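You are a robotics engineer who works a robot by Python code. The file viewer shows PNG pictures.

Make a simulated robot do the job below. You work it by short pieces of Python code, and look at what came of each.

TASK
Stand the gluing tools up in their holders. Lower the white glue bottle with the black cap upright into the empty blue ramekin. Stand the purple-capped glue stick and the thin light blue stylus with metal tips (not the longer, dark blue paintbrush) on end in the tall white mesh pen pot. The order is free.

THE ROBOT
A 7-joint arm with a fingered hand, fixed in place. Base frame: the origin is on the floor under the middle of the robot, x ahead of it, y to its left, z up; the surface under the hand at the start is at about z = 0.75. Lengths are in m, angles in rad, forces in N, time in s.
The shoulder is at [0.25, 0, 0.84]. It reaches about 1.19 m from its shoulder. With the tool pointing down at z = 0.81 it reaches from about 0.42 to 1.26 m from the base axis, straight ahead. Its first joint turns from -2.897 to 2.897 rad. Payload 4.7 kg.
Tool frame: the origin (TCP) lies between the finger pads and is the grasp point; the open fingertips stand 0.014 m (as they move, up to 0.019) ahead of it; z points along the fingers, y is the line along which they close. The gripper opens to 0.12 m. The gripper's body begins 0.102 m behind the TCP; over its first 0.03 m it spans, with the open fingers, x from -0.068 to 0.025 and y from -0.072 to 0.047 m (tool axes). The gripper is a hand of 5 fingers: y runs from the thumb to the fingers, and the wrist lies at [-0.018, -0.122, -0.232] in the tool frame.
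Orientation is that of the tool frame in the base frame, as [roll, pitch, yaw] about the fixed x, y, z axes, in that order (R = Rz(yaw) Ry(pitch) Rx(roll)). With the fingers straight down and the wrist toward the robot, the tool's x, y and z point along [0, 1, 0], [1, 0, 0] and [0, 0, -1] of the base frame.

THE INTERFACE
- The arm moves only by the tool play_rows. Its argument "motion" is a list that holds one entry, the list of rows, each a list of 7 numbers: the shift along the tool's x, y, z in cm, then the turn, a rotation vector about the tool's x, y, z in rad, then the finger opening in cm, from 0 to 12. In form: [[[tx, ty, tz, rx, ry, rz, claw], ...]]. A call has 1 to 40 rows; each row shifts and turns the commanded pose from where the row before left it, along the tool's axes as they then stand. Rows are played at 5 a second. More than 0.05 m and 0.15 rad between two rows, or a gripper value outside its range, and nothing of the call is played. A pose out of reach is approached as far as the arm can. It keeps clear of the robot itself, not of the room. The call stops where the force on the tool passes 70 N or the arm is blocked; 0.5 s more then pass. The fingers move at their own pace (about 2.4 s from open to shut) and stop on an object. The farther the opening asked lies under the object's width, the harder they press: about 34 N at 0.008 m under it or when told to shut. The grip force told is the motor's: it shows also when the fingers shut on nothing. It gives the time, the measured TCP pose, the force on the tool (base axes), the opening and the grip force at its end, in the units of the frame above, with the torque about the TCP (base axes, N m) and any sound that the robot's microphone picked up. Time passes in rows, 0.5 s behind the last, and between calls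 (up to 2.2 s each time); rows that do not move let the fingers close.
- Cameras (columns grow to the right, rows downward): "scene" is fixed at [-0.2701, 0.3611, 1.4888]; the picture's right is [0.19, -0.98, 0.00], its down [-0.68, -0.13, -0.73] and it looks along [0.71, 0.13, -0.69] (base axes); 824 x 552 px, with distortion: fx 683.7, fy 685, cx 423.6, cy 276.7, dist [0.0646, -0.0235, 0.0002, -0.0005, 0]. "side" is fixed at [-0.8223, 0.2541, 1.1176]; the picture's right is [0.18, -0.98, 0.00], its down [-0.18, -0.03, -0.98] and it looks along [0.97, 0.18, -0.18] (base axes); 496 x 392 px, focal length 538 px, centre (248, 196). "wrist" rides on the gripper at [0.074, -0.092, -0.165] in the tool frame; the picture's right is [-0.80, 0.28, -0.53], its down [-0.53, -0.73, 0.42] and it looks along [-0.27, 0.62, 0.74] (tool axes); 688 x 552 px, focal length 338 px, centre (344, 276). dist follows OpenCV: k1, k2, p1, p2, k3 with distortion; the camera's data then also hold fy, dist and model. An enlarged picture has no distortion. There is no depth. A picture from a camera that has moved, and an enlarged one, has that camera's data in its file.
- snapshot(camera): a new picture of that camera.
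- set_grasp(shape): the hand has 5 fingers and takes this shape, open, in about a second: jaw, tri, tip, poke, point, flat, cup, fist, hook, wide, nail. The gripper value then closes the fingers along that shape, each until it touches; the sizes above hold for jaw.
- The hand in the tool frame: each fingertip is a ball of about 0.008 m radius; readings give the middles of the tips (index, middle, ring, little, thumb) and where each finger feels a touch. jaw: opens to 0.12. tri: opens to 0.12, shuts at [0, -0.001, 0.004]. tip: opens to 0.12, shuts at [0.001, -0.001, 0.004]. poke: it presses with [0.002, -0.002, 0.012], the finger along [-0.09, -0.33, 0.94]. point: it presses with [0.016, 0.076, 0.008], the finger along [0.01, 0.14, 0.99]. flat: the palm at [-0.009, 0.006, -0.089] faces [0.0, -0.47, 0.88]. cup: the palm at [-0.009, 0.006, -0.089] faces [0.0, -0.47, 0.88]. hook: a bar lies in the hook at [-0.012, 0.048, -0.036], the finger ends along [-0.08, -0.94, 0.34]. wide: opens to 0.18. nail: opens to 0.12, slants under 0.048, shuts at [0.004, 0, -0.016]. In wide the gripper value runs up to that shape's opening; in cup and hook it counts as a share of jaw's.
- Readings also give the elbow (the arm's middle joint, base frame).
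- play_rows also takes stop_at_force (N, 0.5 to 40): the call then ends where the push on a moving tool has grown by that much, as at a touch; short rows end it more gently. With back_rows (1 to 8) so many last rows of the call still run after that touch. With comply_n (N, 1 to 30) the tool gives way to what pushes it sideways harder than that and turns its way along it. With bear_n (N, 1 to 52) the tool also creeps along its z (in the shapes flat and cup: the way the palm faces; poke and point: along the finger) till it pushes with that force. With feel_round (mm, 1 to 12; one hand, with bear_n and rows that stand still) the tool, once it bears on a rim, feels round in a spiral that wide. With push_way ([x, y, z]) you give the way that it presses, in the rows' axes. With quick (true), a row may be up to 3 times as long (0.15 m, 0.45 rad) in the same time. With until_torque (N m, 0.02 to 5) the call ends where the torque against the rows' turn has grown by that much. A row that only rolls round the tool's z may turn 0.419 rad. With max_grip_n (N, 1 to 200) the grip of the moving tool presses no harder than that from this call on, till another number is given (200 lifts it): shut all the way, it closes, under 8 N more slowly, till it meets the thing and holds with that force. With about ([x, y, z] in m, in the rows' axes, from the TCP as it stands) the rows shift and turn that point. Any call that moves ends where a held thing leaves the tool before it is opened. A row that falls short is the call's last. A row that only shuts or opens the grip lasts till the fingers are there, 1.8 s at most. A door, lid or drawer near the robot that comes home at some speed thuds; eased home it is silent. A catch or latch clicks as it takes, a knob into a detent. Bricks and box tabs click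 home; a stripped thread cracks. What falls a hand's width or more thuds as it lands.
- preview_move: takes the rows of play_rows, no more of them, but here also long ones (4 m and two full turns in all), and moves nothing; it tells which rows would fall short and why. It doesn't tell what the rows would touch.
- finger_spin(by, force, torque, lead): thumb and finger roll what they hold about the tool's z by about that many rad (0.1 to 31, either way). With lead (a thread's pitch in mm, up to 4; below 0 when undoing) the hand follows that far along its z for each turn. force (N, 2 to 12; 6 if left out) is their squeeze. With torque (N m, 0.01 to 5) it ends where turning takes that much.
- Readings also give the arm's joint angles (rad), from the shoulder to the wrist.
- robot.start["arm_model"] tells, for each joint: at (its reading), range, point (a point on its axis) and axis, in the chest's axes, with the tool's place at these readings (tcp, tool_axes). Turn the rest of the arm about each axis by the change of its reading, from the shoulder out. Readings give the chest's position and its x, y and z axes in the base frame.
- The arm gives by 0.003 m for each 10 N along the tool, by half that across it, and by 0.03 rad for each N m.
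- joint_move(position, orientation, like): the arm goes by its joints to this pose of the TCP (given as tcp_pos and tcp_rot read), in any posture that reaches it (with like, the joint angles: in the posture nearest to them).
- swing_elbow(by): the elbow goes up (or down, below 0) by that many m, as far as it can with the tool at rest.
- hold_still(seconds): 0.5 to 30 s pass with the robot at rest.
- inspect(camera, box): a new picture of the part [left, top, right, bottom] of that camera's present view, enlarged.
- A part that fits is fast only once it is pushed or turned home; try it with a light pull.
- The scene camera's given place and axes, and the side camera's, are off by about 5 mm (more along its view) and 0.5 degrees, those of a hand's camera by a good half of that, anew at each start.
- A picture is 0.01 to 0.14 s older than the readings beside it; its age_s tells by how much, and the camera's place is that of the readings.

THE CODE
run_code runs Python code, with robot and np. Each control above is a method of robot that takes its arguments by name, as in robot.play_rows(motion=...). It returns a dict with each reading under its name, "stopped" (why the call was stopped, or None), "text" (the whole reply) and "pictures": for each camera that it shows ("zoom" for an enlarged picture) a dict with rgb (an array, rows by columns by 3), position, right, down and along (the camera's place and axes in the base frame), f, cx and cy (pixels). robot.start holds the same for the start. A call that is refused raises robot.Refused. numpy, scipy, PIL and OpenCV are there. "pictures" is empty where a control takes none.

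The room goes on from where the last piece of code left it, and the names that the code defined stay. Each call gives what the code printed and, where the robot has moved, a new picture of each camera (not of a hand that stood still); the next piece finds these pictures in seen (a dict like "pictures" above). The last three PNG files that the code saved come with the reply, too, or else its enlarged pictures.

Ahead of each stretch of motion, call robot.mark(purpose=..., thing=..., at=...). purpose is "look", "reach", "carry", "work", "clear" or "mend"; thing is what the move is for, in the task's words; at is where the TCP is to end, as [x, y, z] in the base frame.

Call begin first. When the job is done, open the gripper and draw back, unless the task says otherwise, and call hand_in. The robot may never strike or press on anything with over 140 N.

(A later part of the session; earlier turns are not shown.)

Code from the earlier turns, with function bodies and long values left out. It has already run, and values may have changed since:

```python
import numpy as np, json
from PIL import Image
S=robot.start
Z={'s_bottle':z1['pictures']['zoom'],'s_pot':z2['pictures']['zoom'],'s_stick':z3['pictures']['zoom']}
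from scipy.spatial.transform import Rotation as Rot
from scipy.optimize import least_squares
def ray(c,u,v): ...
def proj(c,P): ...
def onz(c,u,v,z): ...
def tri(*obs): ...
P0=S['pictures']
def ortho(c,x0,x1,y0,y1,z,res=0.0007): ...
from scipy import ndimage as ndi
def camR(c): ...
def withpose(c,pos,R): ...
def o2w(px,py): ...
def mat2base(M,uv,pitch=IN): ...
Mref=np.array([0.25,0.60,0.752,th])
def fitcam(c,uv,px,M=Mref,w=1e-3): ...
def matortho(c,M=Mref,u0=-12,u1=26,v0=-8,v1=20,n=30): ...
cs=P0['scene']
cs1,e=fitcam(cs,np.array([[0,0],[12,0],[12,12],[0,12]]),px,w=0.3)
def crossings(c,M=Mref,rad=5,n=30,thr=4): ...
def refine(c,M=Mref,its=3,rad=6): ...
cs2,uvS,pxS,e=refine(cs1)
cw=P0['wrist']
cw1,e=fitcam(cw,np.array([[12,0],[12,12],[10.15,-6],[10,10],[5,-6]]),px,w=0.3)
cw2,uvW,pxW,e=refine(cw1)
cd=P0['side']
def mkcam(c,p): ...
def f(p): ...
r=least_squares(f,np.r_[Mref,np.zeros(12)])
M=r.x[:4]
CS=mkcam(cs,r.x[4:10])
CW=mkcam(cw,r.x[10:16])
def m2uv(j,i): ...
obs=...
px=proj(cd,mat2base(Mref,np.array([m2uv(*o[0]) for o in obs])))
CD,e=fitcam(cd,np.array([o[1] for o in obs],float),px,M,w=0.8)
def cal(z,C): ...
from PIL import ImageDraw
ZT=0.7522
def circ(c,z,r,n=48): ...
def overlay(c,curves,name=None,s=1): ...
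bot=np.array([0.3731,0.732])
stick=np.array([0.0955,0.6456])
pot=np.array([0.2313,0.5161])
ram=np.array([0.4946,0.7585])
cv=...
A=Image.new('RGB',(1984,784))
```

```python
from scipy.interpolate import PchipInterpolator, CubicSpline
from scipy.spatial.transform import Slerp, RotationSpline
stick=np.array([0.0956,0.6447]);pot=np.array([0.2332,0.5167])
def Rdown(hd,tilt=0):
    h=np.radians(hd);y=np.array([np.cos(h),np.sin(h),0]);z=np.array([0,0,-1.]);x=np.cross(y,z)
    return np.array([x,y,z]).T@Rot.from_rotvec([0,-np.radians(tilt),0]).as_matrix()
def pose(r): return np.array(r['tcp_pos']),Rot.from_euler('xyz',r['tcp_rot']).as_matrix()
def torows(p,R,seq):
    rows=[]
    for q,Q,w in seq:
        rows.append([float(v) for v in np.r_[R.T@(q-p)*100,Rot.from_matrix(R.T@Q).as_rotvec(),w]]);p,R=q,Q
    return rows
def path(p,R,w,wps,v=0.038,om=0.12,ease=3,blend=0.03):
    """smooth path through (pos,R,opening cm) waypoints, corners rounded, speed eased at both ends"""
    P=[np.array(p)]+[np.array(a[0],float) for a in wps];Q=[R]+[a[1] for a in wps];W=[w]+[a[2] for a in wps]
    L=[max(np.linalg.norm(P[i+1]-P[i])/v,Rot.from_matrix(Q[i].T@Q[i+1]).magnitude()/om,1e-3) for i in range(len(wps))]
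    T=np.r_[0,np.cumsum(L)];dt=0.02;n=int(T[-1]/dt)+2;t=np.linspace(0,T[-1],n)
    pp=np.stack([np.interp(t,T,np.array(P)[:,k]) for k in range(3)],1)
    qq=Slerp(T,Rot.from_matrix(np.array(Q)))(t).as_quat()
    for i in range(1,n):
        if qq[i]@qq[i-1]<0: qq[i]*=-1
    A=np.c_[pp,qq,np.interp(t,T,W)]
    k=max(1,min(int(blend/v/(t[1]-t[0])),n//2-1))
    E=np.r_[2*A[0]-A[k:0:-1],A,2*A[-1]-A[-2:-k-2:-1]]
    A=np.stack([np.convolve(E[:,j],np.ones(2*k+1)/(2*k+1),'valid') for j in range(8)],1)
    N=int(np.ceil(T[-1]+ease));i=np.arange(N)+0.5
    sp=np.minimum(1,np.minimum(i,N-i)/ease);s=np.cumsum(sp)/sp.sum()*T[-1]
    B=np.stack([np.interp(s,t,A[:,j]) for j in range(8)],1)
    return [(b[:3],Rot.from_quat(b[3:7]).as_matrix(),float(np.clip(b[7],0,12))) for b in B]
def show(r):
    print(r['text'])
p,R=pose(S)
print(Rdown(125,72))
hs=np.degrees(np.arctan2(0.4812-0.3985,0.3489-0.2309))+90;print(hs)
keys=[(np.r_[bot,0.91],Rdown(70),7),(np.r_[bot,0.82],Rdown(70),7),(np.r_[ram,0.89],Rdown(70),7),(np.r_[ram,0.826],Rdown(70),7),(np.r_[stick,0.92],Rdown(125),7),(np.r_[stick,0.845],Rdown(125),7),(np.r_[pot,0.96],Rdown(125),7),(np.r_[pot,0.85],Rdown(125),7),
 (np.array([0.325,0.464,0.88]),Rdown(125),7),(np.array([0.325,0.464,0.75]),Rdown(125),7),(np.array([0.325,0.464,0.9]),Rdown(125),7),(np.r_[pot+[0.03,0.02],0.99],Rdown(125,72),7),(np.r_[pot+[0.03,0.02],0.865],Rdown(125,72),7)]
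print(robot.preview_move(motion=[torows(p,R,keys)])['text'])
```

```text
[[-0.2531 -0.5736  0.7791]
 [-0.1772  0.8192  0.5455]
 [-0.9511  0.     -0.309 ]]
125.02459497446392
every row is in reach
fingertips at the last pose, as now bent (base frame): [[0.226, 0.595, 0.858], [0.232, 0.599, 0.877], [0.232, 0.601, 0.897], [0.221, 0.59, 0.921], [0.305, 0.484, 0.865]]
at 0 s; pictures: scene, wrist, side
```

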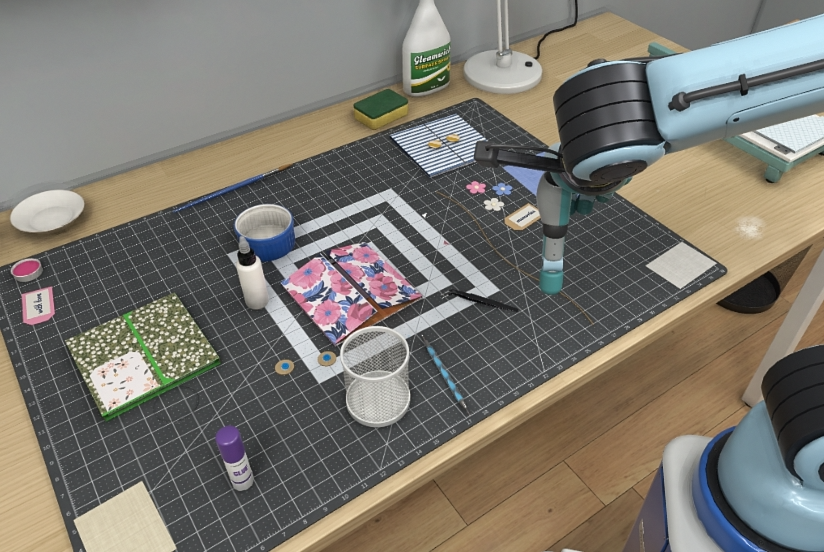

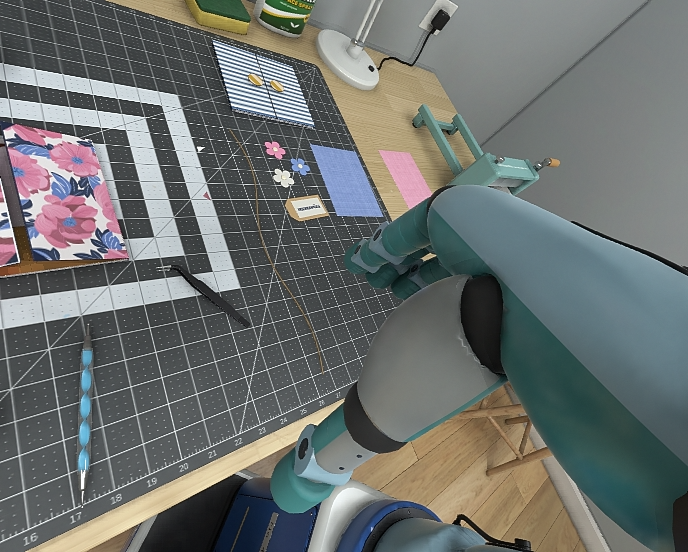

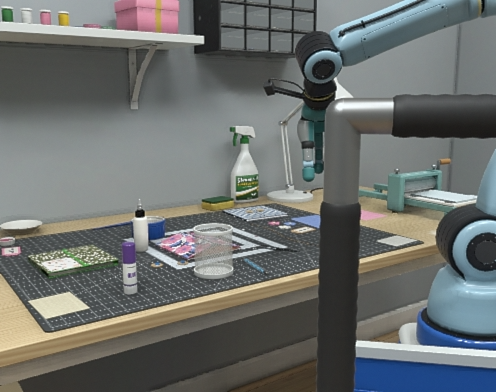

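```python
cur={'p':p,'R':R,'w':12.0}
def play(seq,**kw):
    rows=torows(cur['p'],cur['R'],seq)
    r=robot.play_rows(motion=[rows],**kw)
    if r['stopped'] or 'bear_n' in kw: cur['p'],cur['R']=pose(r)
    else: cur['p'],cur['R']=seq[-1][0],seq[-1][1]
    cur['w']=seq[-1][2];cur['r']=r
    q,Q=pose(r)
    print(r['text']);print('rows',len(rows),'err mm',(q-seq[-1][0])*1000,'deg',np.degrees(Rot.from_matrix(Q@seq[-1][1].T).as_rotvec()))
    return r
def go(wps,pk={},**kw): return play(path(cur['p'],cur['R'],cur['w'],wps,**pk),**kw)
Rb=Rdown(70)
gb=np.r_[bot,0.82]+Rb@np.array([0.002,0,0])
robot.mark(purpose='reach',thing='white glue bottle',at=[float(v) for v in gb])
r=go([(np.r_[gb[:2]+[-0.002,-0.03],0.945],Rb,7.5),(np.r_[gb[:2],0.895],Rb,7)])
```

```text
clock: 3.5
tcp_pos: [0.3715, 0.7348, 0.8952]
tcp_rot: [-3.14, 0.0, 2.793]
contact_force: [0.2, -0.5, 0.4]
torque: [-0.02, 0.03, 0.0]
width: 0.0694
grip_force: 0.1
shape: jaw
fingertips: [[0.0081, 0.043, 0.0049], [-0.0133, 0.0429, 0.0051], [-0.0324, 0.0438, 0.0], [-0.0513, 0.0454, -0.0138], [-0.0001, -0.0442, 0.0039]]
joint angles: [-1.414, 0.265, 0.201, 1.543, -0.241, 0.506, 0.367]
elbow: [0.2843, 0.2081, 1.2722]
joints allow a turn about the tool's z of: [2.269, 0.0]
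chest position: [0.2502, -0.0009, 0.8403]
chest axes: [[1.0, 0.0, -0.0001], [0.0, 1.0, -0.0002], [0.0001, 0.0002, 1.0]]
rows 15 err mm [0.2794 2.116  0.2   ] deg [-0.0858  0.0312  0.0271]
at 4 s; pictures: scene, wrist, side
```

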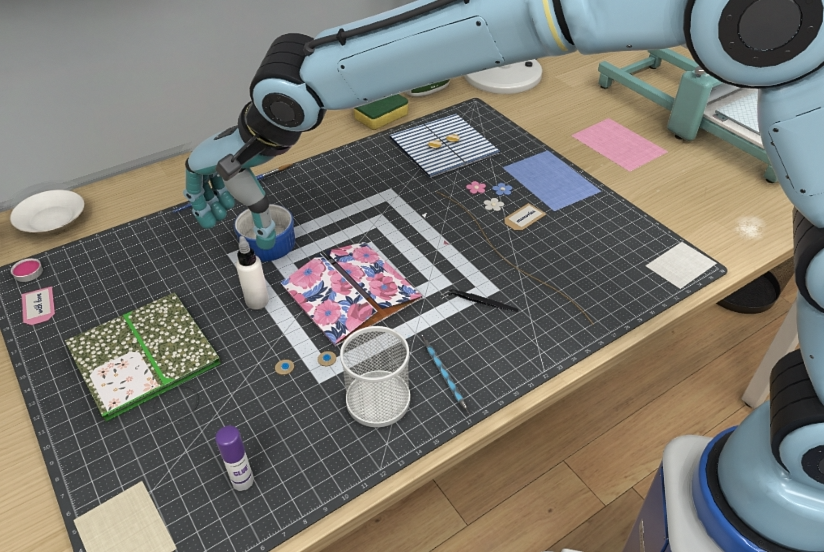

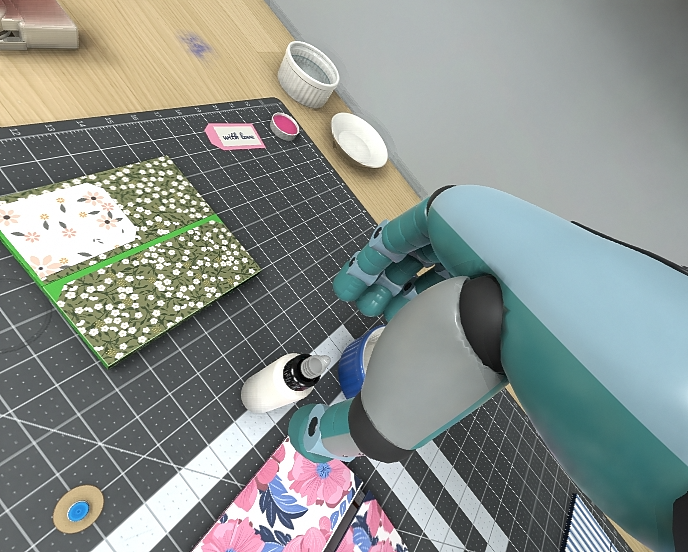

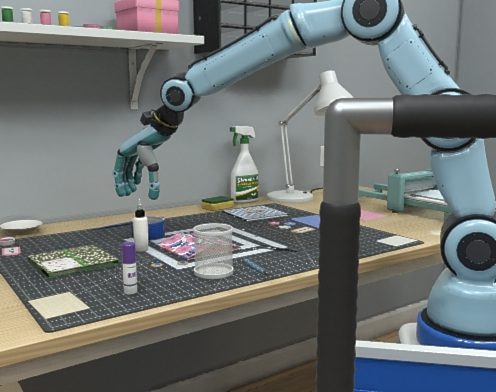

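```python
def wcorr(c,b):
    R0=camR(c);return withpose(c,c['position']+R0@b[:3],R0@Rot.from_rotvec(b[3:]).as_matrix())
Wobs=[(cw,uvW,pxW)]
bW=np.zeros(6);aS=np.zeros(6)
def addwrist(c):
    c2,uv,px,e=refine(wcorr(c,bW),M,rad=8);print('n',len(uv),np.median(e),c2['position']-c['position'],np.degrees(Rot.from_matrix(camR(c2)@camR(c).T).as_rotvec()))
    Wobs.append((c,uv,px));return c2
def solve():
    global M,bW,aS,CS
    n=len(Wobs)
    def f(p):
        M=p[:4];a=p[4:10];b=p[10:16];o=[(proj(mkcam(cs,a),mat2base(M,uvS))-pxS).ravel()/0.2,a[:3]/0.006,a[3:]/0.008,b[:3]/0.003,b[3:]/0.005]
        for i,(c,uv,px) in enumerate(Wobs):
            e=p[16+6*i:22+6*i]
            o+=[(proj(mkcam(wcorr(c,b),e),mat2base(M,uv))-px).ravel()/0.3,e[:3]/0.0007,e[3:]/0.002]
        return np.concatenate(o)
    r=least_squares(f,np.r_[M,aS,bW,np.zeros(6*n)]);x=r.x
    print('M',x[:4],'dM',x[:4]-M,'b',x[10:16]);print(x[16:].reshape(-1,6))
    return x
w1=seen['wrist'];c2=addwrist(w1);x=solve()
q,Q=pose(r);tips=q+np.array(r['fingertips'])@Q.T
cv=[circ(bot,ZT,0.017),circ(bot,0.830,0.017),circ(bot,0.849,0.011),circ(bot,0.876,0.002),circ(ram,0.799,0.045)]
zz=robot.inspect(camera='wrist',box=[220,240,440,470])['pictures']['zoom']
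overlay(cal(zz,c2),cv+[circ(t[:2],t[2],0.008) for t in tips],'ov1.png')
zz=robot.inspect(camera='scene',box=[170,150,320,320])['pictures']['zoom']
overlay(cal(zz,CS),cv+[circ(t[:2],t[2],0.008) for t in tips],'ov2.png')
zz=robot.inspect(camera='side',box=[95,110,195,260])['pictures']['zoom']
overlay(cal(zz,CD),cv+[circ(t[:2],t[2],0.008) for t in tips],'ov3.png',s=2)
```

```text
n 120 0.10722444741539072 [-0.0016 -0.0022 -0.0008] [ 0.0938 -0.03    0.04  ]
M [ 0.2456  0.6016  0.7536 -0.7836] dM [-0.0003  0.0018  0.0014 -0.0004] b [-0.0006 -0.0009 -0.0021  0.0011  0.0003  0.0006]
[[ 0.0001  0.      0.0011  0.0003 -0.     -0.0003]
 [-0.0001 -0.0001 -0.001   0.0001 -0.0003  0.0003]]
at 4 s; pictures: ov1.png, ov2.png, ov3.png
```

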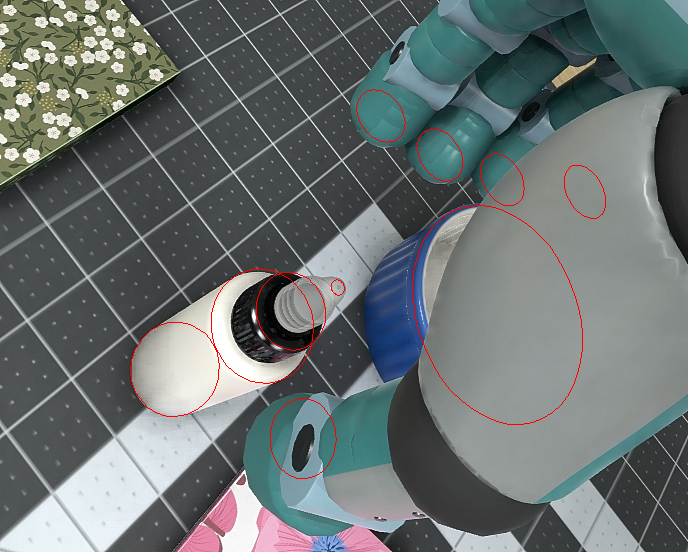

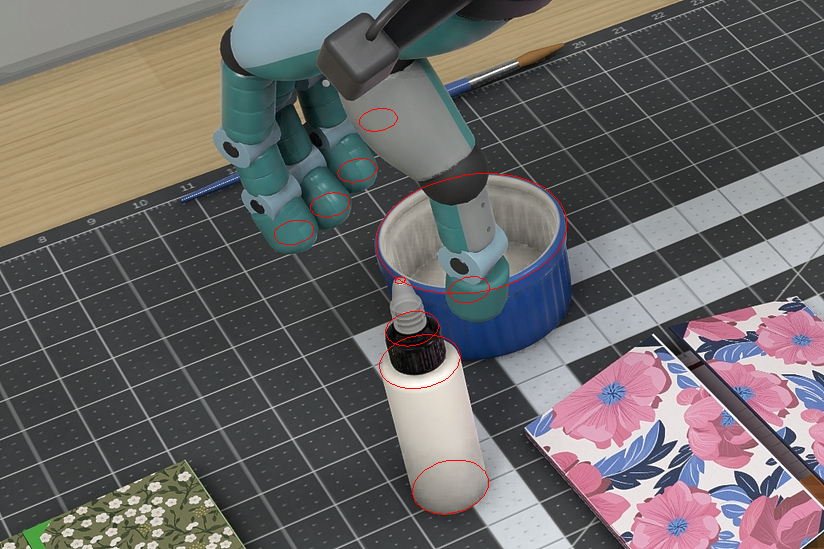

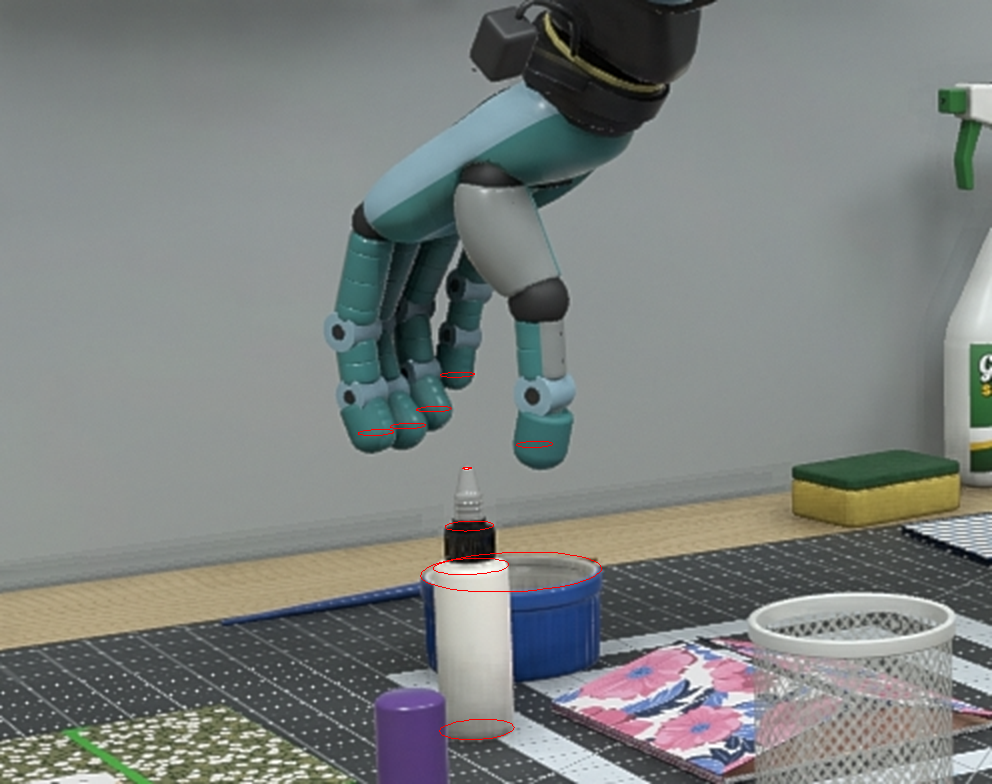

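```python
seq=path(cur['p'],cur['R'],cur['w'],[(np.r_[gb[:2]+[-0.0003,-0.0006],0.820],Rb,5.6)],v=0.025,ease=2)
seq+= [(seq[-1][0],Rb,5.6),(seq[-1][0],Rb,2.6),(seq[-1][0],Rb,2.6)]
r=play(seq,max_grip_n=12)
```

```text
clock: 7.4
tcp_pos: [0.3705, 0.7349, 0.8213]
tcp_rot: [3.141, 0.0, 2.791]
contact_force: [0.3, 0.1, 0.0]
mean force: [-0.04, -0.18, 0.07]
torque: [-0.01, 0.0, -0.01]
width: 0.0256
grip_force: 2.4
shape: jaw
fingertips: [[0.0076, 0.0203, 0.0049], [-0.0134, 0.0214, 0.0043], [-0.0324, 0.0155, -0.0005], [-0.0498, 0.0187, -0.0142], [-0.0004, -0.0219, 0.0032]]
touch: [[0.0051, 0.0142, 0.0049], [-0.0093, 0.0152, 0.0038], -, -, [-0.0015, -0.0138, 0.0035]]
joint angles: [-1.415, 0.286, 0.281, 1.59, -0.333, 0.365, 0.469]
elbow: [0.2856, 0.2316, 1.2551]
joints allow a turn about the tool's z of: [2.618, 0.0]
chest position: [0.2502, -0.0009, 0.8403]
chest axes: [[1.0, 0.0, -0.0001], [0.0, 1.0, -0.0002], [0.0001, 0.0002, 1.0]]
rows 9 err mm [-0.4206  2.816   1.3   ] deg [ 0.0319 -0.0116 -0.0875]
at 7 s; pictures: scene, wrist, side
```

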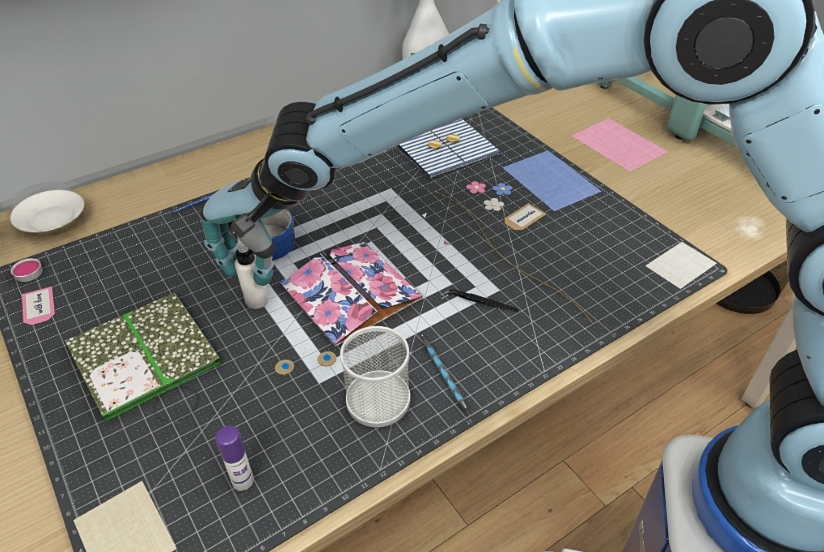

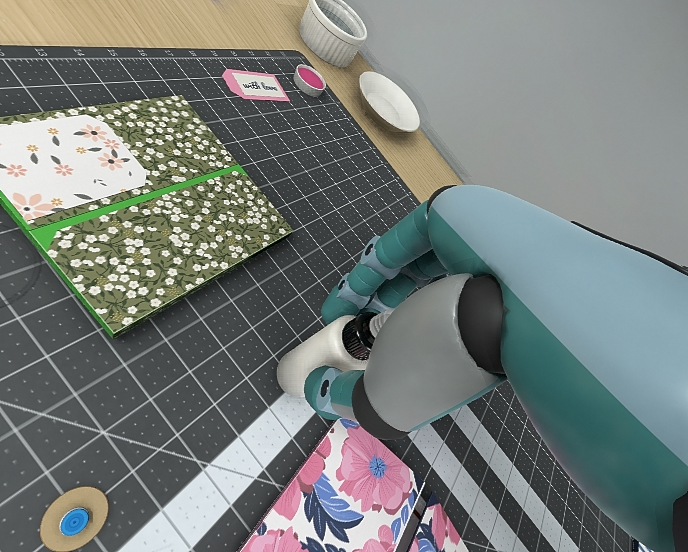

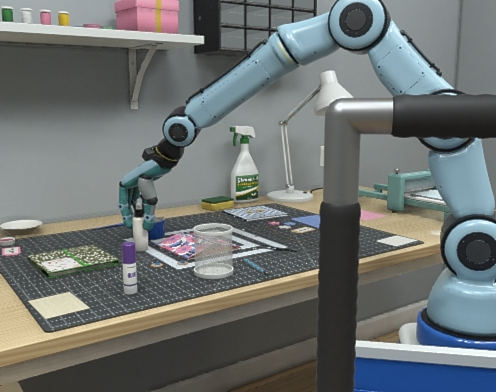

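```python
r=play([(cur['p'],Rb,1.5),(cur['p'],Rb,1.5)],max_grip_n=12)
def look(cam,box,cv,name,s=1):
    zz=robot.inspect(camera=cam,box=box)['pictures']['zoom']
    c=cal(zz,{'scene':CS,'side':CD}[cam]) if cam!='wrist' else wcorr(zz,bW)
    overlay(c,cv,name,s=s);return c
cv=[circ(bot,ZT,0.017),circ(bot,0.830,0.017),circ(bot,0.849,0.011),circ(bot,0.876,0.002)]
look('scene',[190,200,320,320],cv,'ov1.png');look('side',[100,160,190,260],cv,'ov2.png',2);
```

```text
clock: 8.0
tcp_pos: [0.3706, 0.735, 0.8212]
tcp_rot: [3.141, 0.0, 2.791]
contact_force: [-0.1, 0.3, 0.6]
mean force: [0.16, -0.24, 0.1]
torque: [0.03, -0.01, 0.01]
width: 0.0259
grip_force: 8.6
shape: jaw
fingertips: [[0.0073, 0.0201, 0.0047], [-0.0134, 0.0214, 0.0043], [-0.0328, 0.0147, -0.0002], [-0.0497, 0.0175, -0.0149], [0.0001, -0.0211, 0.0029]]
touch: [[0.0043, 0.0148, 0.0039], [-0.0083, 0.0149, 0.0049], -, -, [-0.0008, -0.0137, 0.0027]]
joint angles: [-1.415, 0.286, 0.281, 1.59, -0.333, 0.365, 0.469]
elbow: [0.2856, 0.2316, 1.2551]
joints allow a turn about the tool's z of: [2.618, 0.0]
chest position: [0.2502, -0.0009, 0.8403]
chest axes: [[1.0, 0.0, -0.0001], [0.0, 1.0, -0.0002], [0.0001, 0.0002, 1.0]]
rows 2 err mm [-0.3206  2.916   1.2   ] deg [ 0.0319 -0.0116 -0.0875]
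at 8 s; pictures: scene, wrist, side, ov1.png, ov2.png
```

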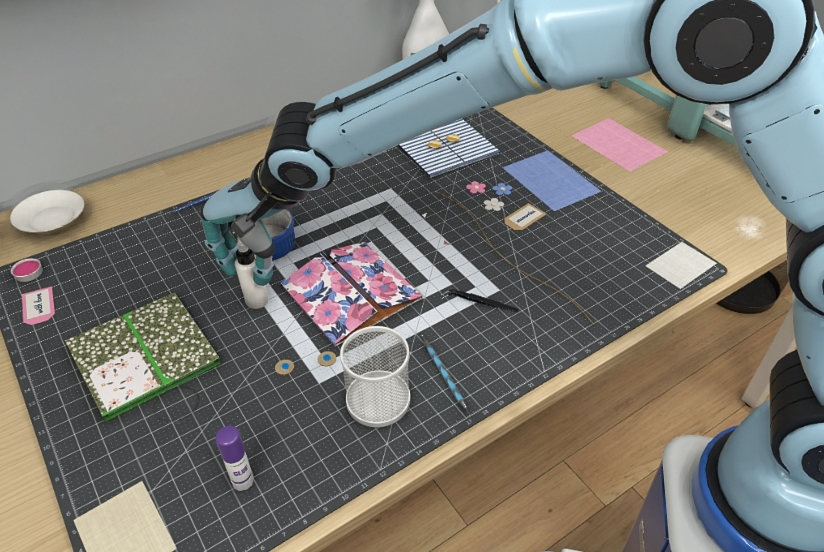

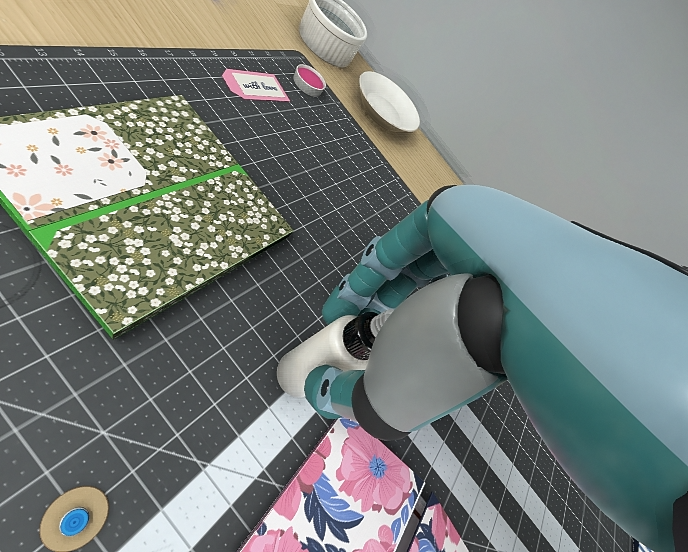

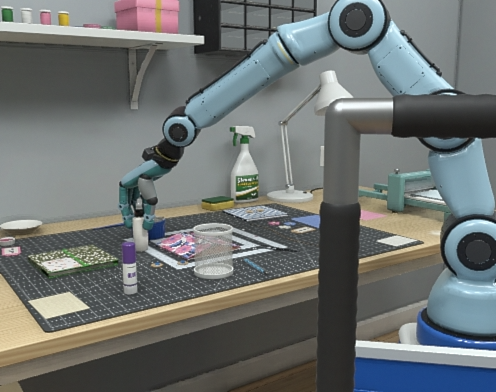

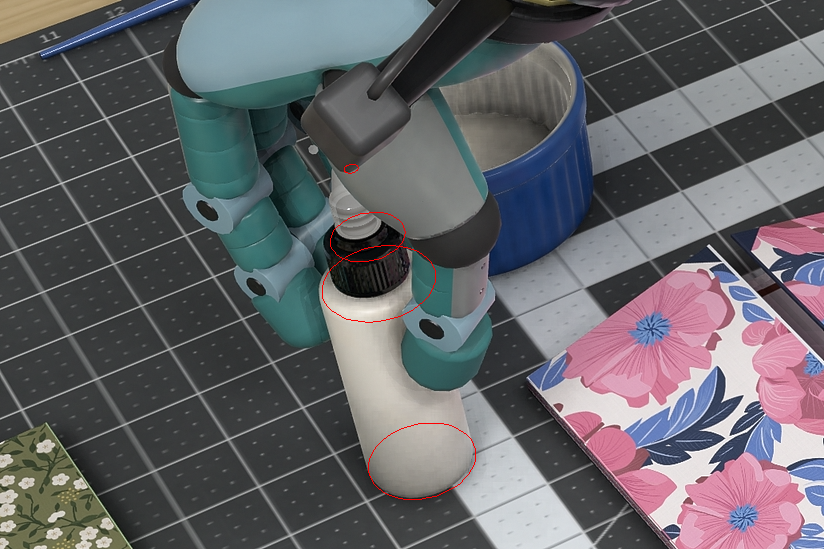

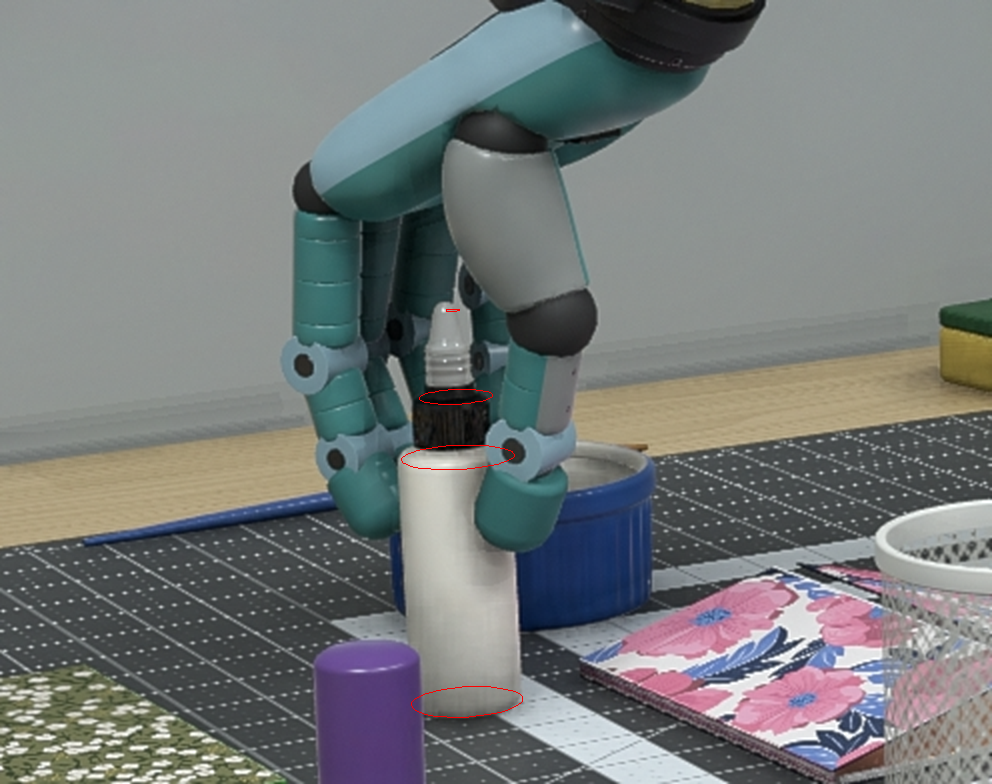

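```python
for zf in (0.755,0.758,0.761,0.764): print(zf,np.linalg.norm(onz(Z['s_bottle'],430,147,zf)[:2]-ram))
def sync(): cur['p'],cur['R']=pose(cur['r'])
sync();p0=cur['p'].copy()
tg=p0[:2]+(ram-bot)
robot.mark(purpose='carry',thing='white glue bottle',at=[float(tg[0]),float(tg[1]),0.827])
r=go([(np.r_[p0[:2],0.897],Rb,1.5),(np.r_[tg,0.897],Rb,1.5),(np.r_[tg,0.838],Rb,1.5)],pk=dict(v=0.025,blend=0.025,ease=3))
cv=[circ(ram,0.830+0.017,0.017),circ(ram,0.876+0.017,0.002),circ(ram,ZT+0.017,0.017),circ(ram,0.799,0.045)]
look('scene',[200,160,330,290],cv,'ov1.png');look('side',[100,160,190,260],cv,'ov2.png',2);
```

```text
0.755 0.04769113462456656
0.758 0.043943389744984455
0.761 0.04019566310187067
0.764 0.036447960320667785
clock: 11.3
tcp_pos: [0.4926, 0.7603, 0.8381]
tcp_rot: [3.141, 0.0, 2.791]
contact_force: [-0.1, 0.7, -1.3]
torque: [0.01, -0.04, -0.01]
width: 0.0231
grip_force: 11.6
shape: jaw
fingertips: [[0.0073, 0.0201, 0.0047], [-0.013, 0.0197, 0.0049], [-0.0319, 0.0139, 0.0], [-0.0496, 0.0172, -0.014], [0.0001, -0.0211, 0.0029]]
touch: [[0.0057, 0.0144, 0.0056], [-0.0095, 0.0153, 0.0053], -, -, [-0.0007, -0.0142, 0.0031]]
joint angles: [-1.243, 0.401, 0.227, 1.433, -0.031, 0.433, 0.047]
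elbow: [0.3402, 0.2579, 1.2382]
joints allow a turn about the tool's z of: [0.0, 0.0]
chest position: [0.2502, -0.0009, 0.8403]
chest axes: [[1.0, 0.0, -0.0001], [0.0, 1.0, -0.0002], [0.0001, 0.0002, 1.0]]
rows 14 err mm [ 0.5 -1.2  0.1] deg [ 0.0319 -0.0116 -0.0875]
at 11 s; pictures: scene, wrist, side, ov1.png, ov2.png
```

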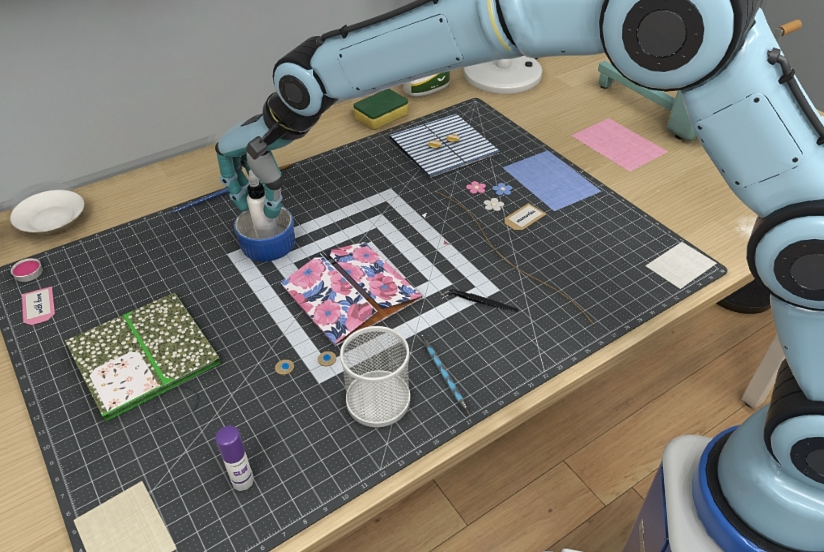

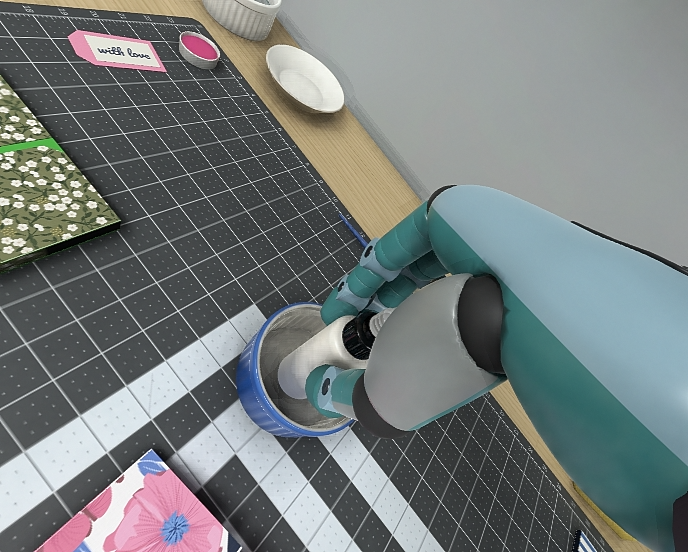

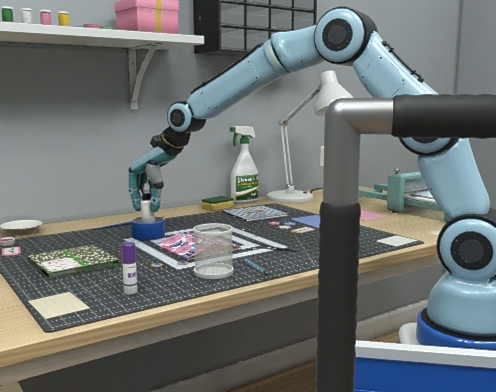

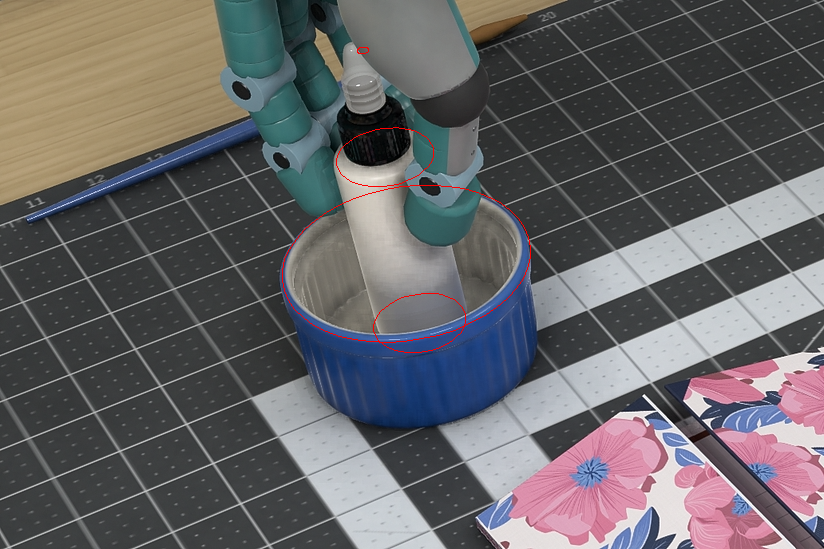

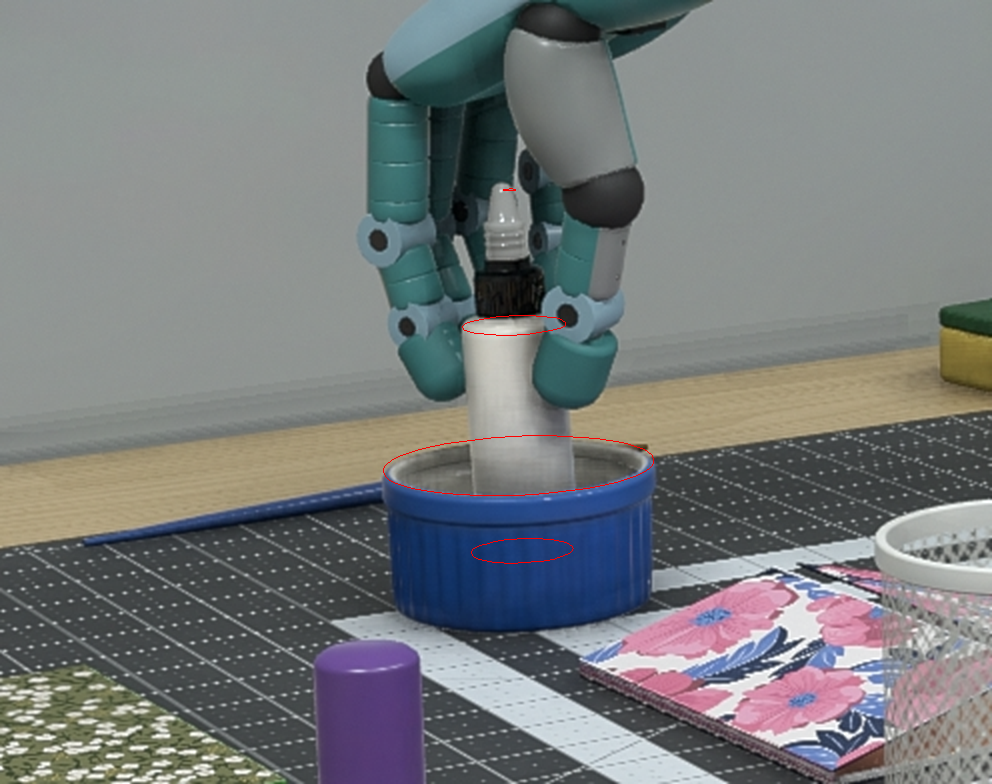

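```python
p0=cur['p'].copy()
r=play([(p0-[0,0,0.002*i],Rb,1.5) for i in range(1,9)],stop_at_force=2.0)
```

```text
clock: 13.2
tcp_pos: [0.493, 0.7606, 0.8295]
tcp_rot: [-3.14, 0.0, 2.791]
contact_force: [0.1, -0.1, 0.2]
torque: [0.02, 0.01, -0.02]
width: 0.0231
grip_force: 12.1
shape: jaw
fingertips: [[0.0068, 0.0188, 0.0054], [-0.0129, 0.0207, 0.0035], [-0.0319, 0.0139, 0.0], [-0.0496, 0.0172, -0.014], [0.0001, -0.0211, 0.0029]]
touch: [[0.0045, 0.0142, 0.0046], [-0.0097, 0.0139, 0.004], -, -, [-0.0013, -0.0139, 0.0031]]
joint angles: [-1.243, 0.408, 0.234, 1.435, -0.033, 0.419, 0.049]
elbow: [0.3406, 0.26, 1.2317]
joints allow a turn about the tool's z of: [0.0, 0.0]
chest position: [0.2502, -0.0009, 0.8403]
chest axes: [[1.0, 0.0, -0.0001], [0.0, 1.0, -0.0002], [0.0001, 0.0002, 1.0]]
stopped in row 7: the force on the tool changed by as much as was asked; the commanded pose now lies on the row's line, as far along as the tool got
rows 8 err mm [ 0.9 -0.9  7.5] deg [-0.0857  0.0313 -0.0875]
at 13 s; pictures: scene, wrist, side
```

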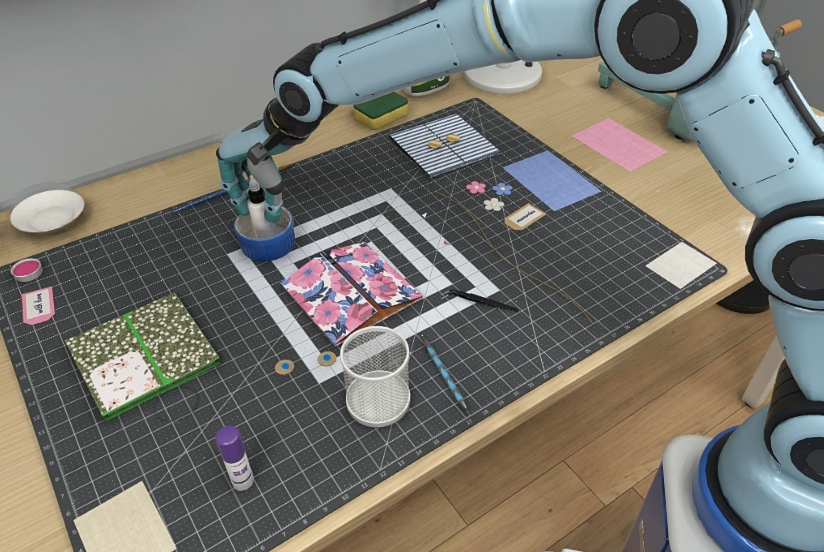

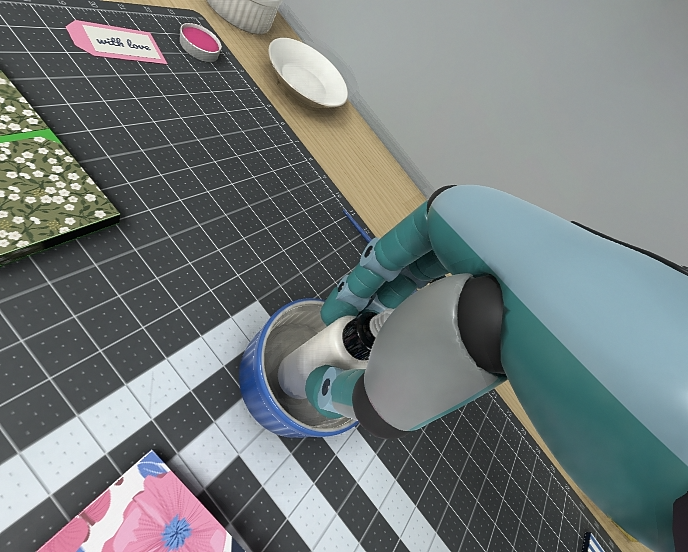

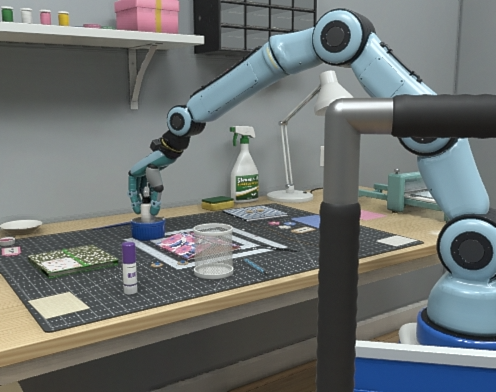

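```python
sync();p0=cur['p'].copy()
robot.mark(purpose='clear',thing='white glue bottle',at=[float(p0[0]),float(p0[1]),0.92])
seq=[(p0,Rb,3.4),(p0,Rb,6.5)]+path(p0,Rb,6.5,[(np.r_[p0[:2],0.92],Rb,8.0)],v=0.03,ease=2)
r=play(seq)
dM=np.array([-0.0003,0.0015])
Rs=Rdown(125)
gs=np.r_[stick+dM,0.845]-Rs@np.array([0.002,-0.001,0])
robot.mark(purpose='reach',thing='purple-capped glue stick',at=[float(v) for v in gs])
sync()
r=go([(np.r_[0.42,0.74,0.935],Rdown(80),9),(np.r_[gs[:2]+[0.03,0.008],0.925],Rdown(122),12),(np.r_[gs[:2],0.89],Rs,12)])
r=robot.set_grasp(shape='tip');cur['r']=r;cur['w']=12;print(r['text'])
```

```text
clock: 16.5
tcp_pos: [0.4922, 0.7591, 0.9192]
tcp_rot: [3.141, 0.0, 2.791]
contact_force: [0.6, -0.6, 0.7]
torque: [0.0, 0.03, 0.02]
width: 0.079
grip_force: 0.0
shape: jaw
fingertips: [[0.0077, 0.0477, 0.0054], [-0.0136, 0.0473, 0.0048], [-0.0333, 0.0494, -0.0002], [-0.0518, 0.0513, -0.0149], [-0.0004, -0.0492, 0.0025]]
joint angles: [-1.243, 0.377, 0.166, 1.363, -0.024, 0.588, 0.038]
elbow: [0.3297, 0.2401, 1.2505]
joints allow a turn about the tool's z of: [2.094, -1.92]
chest position: [0.2502, -0.0009, 0.8403]
chest axes: [[1.0, 0.0, -0.0001], [0.0, 1.0, -0.0002], [0.0001, 0.0002, 1.0]]
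rows 8 err mm [-0.8 -1.5 -0.8] deg [ 0.0319 -0.0116 -0.0875]
clock: 19.9
tcp_pos: [0.0964, 0.6495, 0.8909]
tcp_rot: [3.142, 0.002, -2.528]
contact_force: [-0.3, 0.6, -0.6]
torque: [0.01, -0.02, 0.0]
width: 0.1141
grip_force: 0.0
shape: jaw
fingertips: [[0.0066, 0.068, 0.0034], [-0.0135, 0.0685, 0.0047], [-0.0331, 0.0692, 0.0003], [-0.0497, 0.067, -0.0217], [-0.0009, -0.0695, 0.0022]]
joint angles: [-1.693, 0.094, 0.321, 1.642, 0.552, 0.565, -0.885]
elbow: [0.2269, 0.1567, 1.2888]
joints allow a turn about the tool's z of: [0.175, -2.618]
chest position: [0.2502, -0.001, 0.8403]
chest axes: [[1.0, 0.0, -0.0001], [0.0, 1.0, -0.0001], [0.0001, 0.0001, 1.0]]
rows 15 err mm [0.0353 1.3337 0.9   ] deg [ 0.0468 -0.1072  0.1562]
clock: 20.8
tcp_pos: [0.0963, 0.6493, 0.8909]
tcp_rot: [-3.141, 0.003, -2.53]
contact_force: [0.6, 0.4, -0.4]
torque: [0.0, 0.01, 0.04]
width: 0.11
grip_force: 0.0
shape: tip
fingertips: [[0.0001, 0.0681, 0.0034], [-0.0104, -0.0039, -0.0536], [-0.0304, -0.0083, -0.0625], [-0.0444, -0.0113, -0.0666], [-0.0009, -0.0695, 0.0022]]
joint angles: [-1.693, 0.094, 0.321, 1.642, 0.553, 0.565, -0.885]
elbow: [0.2269, 0.1567, 1.2888]
chest position: [0.2502, -0.001, 0.8403]
chest axes: [[1.0, 0.0, -0.0001], [0.0, 1.0, -0.0001], [0.0001, 0.0001, 1.0]]
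at 21 s; pictures: scene, wrist, side
```

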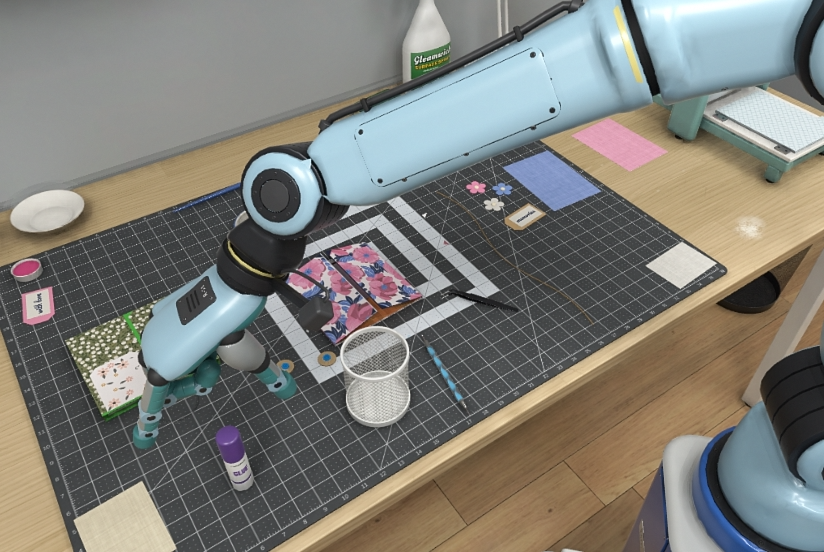

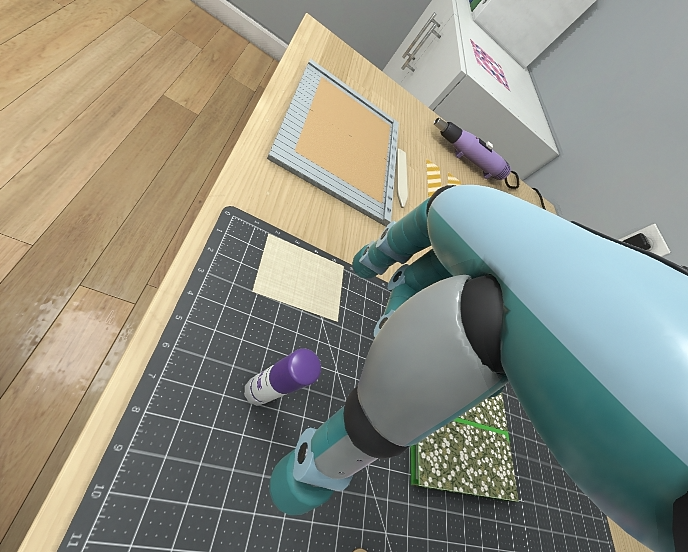

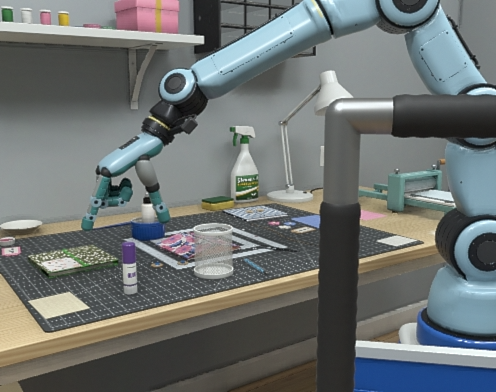

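```python
w2=seen['wrist'];c2=addwrist(w2);x=solve()
cv=[circ(stick,ZT,0.0125),circ(stick,0.845,0.0125),circ(stick,0.8485,0.009),circ(stick,0.810,0.0125)]
zz=robot.inspect(camera='wrist',box=[230,325,340,420])['pictures']['zoom'];Z['w_stick']=cal(zz,c2)
overlay(Z['w_stick'],cv,'ov1.png')
zz=robot.inspect(camera='scene',box=[335,320,420,432])['pictures']['zoom'];Z['s_pot2']=cal(zz,CS)
overlay(Z['s_pot2'],[circ(pot,ZT,0.041),circ(pot,0.850,0.041),circ(pot,0.755,0.038)],'ov2.png',s=2)
zz=robot.inspect(camera='side',box=[188,218,240,284])['pictures']['zoom'];Z['d_pot2']=cal(zz,CD)
overlay(Z['d_pot2'],[circ(pot,ZT,0.041),circ(pot,0.850,0.041),circ(pot,0.755,0.038)],'ov3.png',s=2)
```

```text
n 75 0.12486779904994896 [ 0.0004 -0.0028 -0.0008] [0.0529 0.1478 0.0529]
M [ 0.2457  0.601   0.7539 -0.7847] dM [-0.0002  0.0012  0.0017 -0.0015] b [-0.0002 -0.0003 -0.0021  0.001   0.0005  0.0015]
[[ 0.0002  0.      0.0014 -0.      0.0002 -0.0004]
 [-0.0004 -0.0002 -0.0007 -0.0003 -0.0006  0.0001]
 [ 0.0001  0.0002 -0.0006 -0.0001  0.0009  0.0002]]
at 25 s; pictures: ov1.png, ov2.png, ov3.png
```

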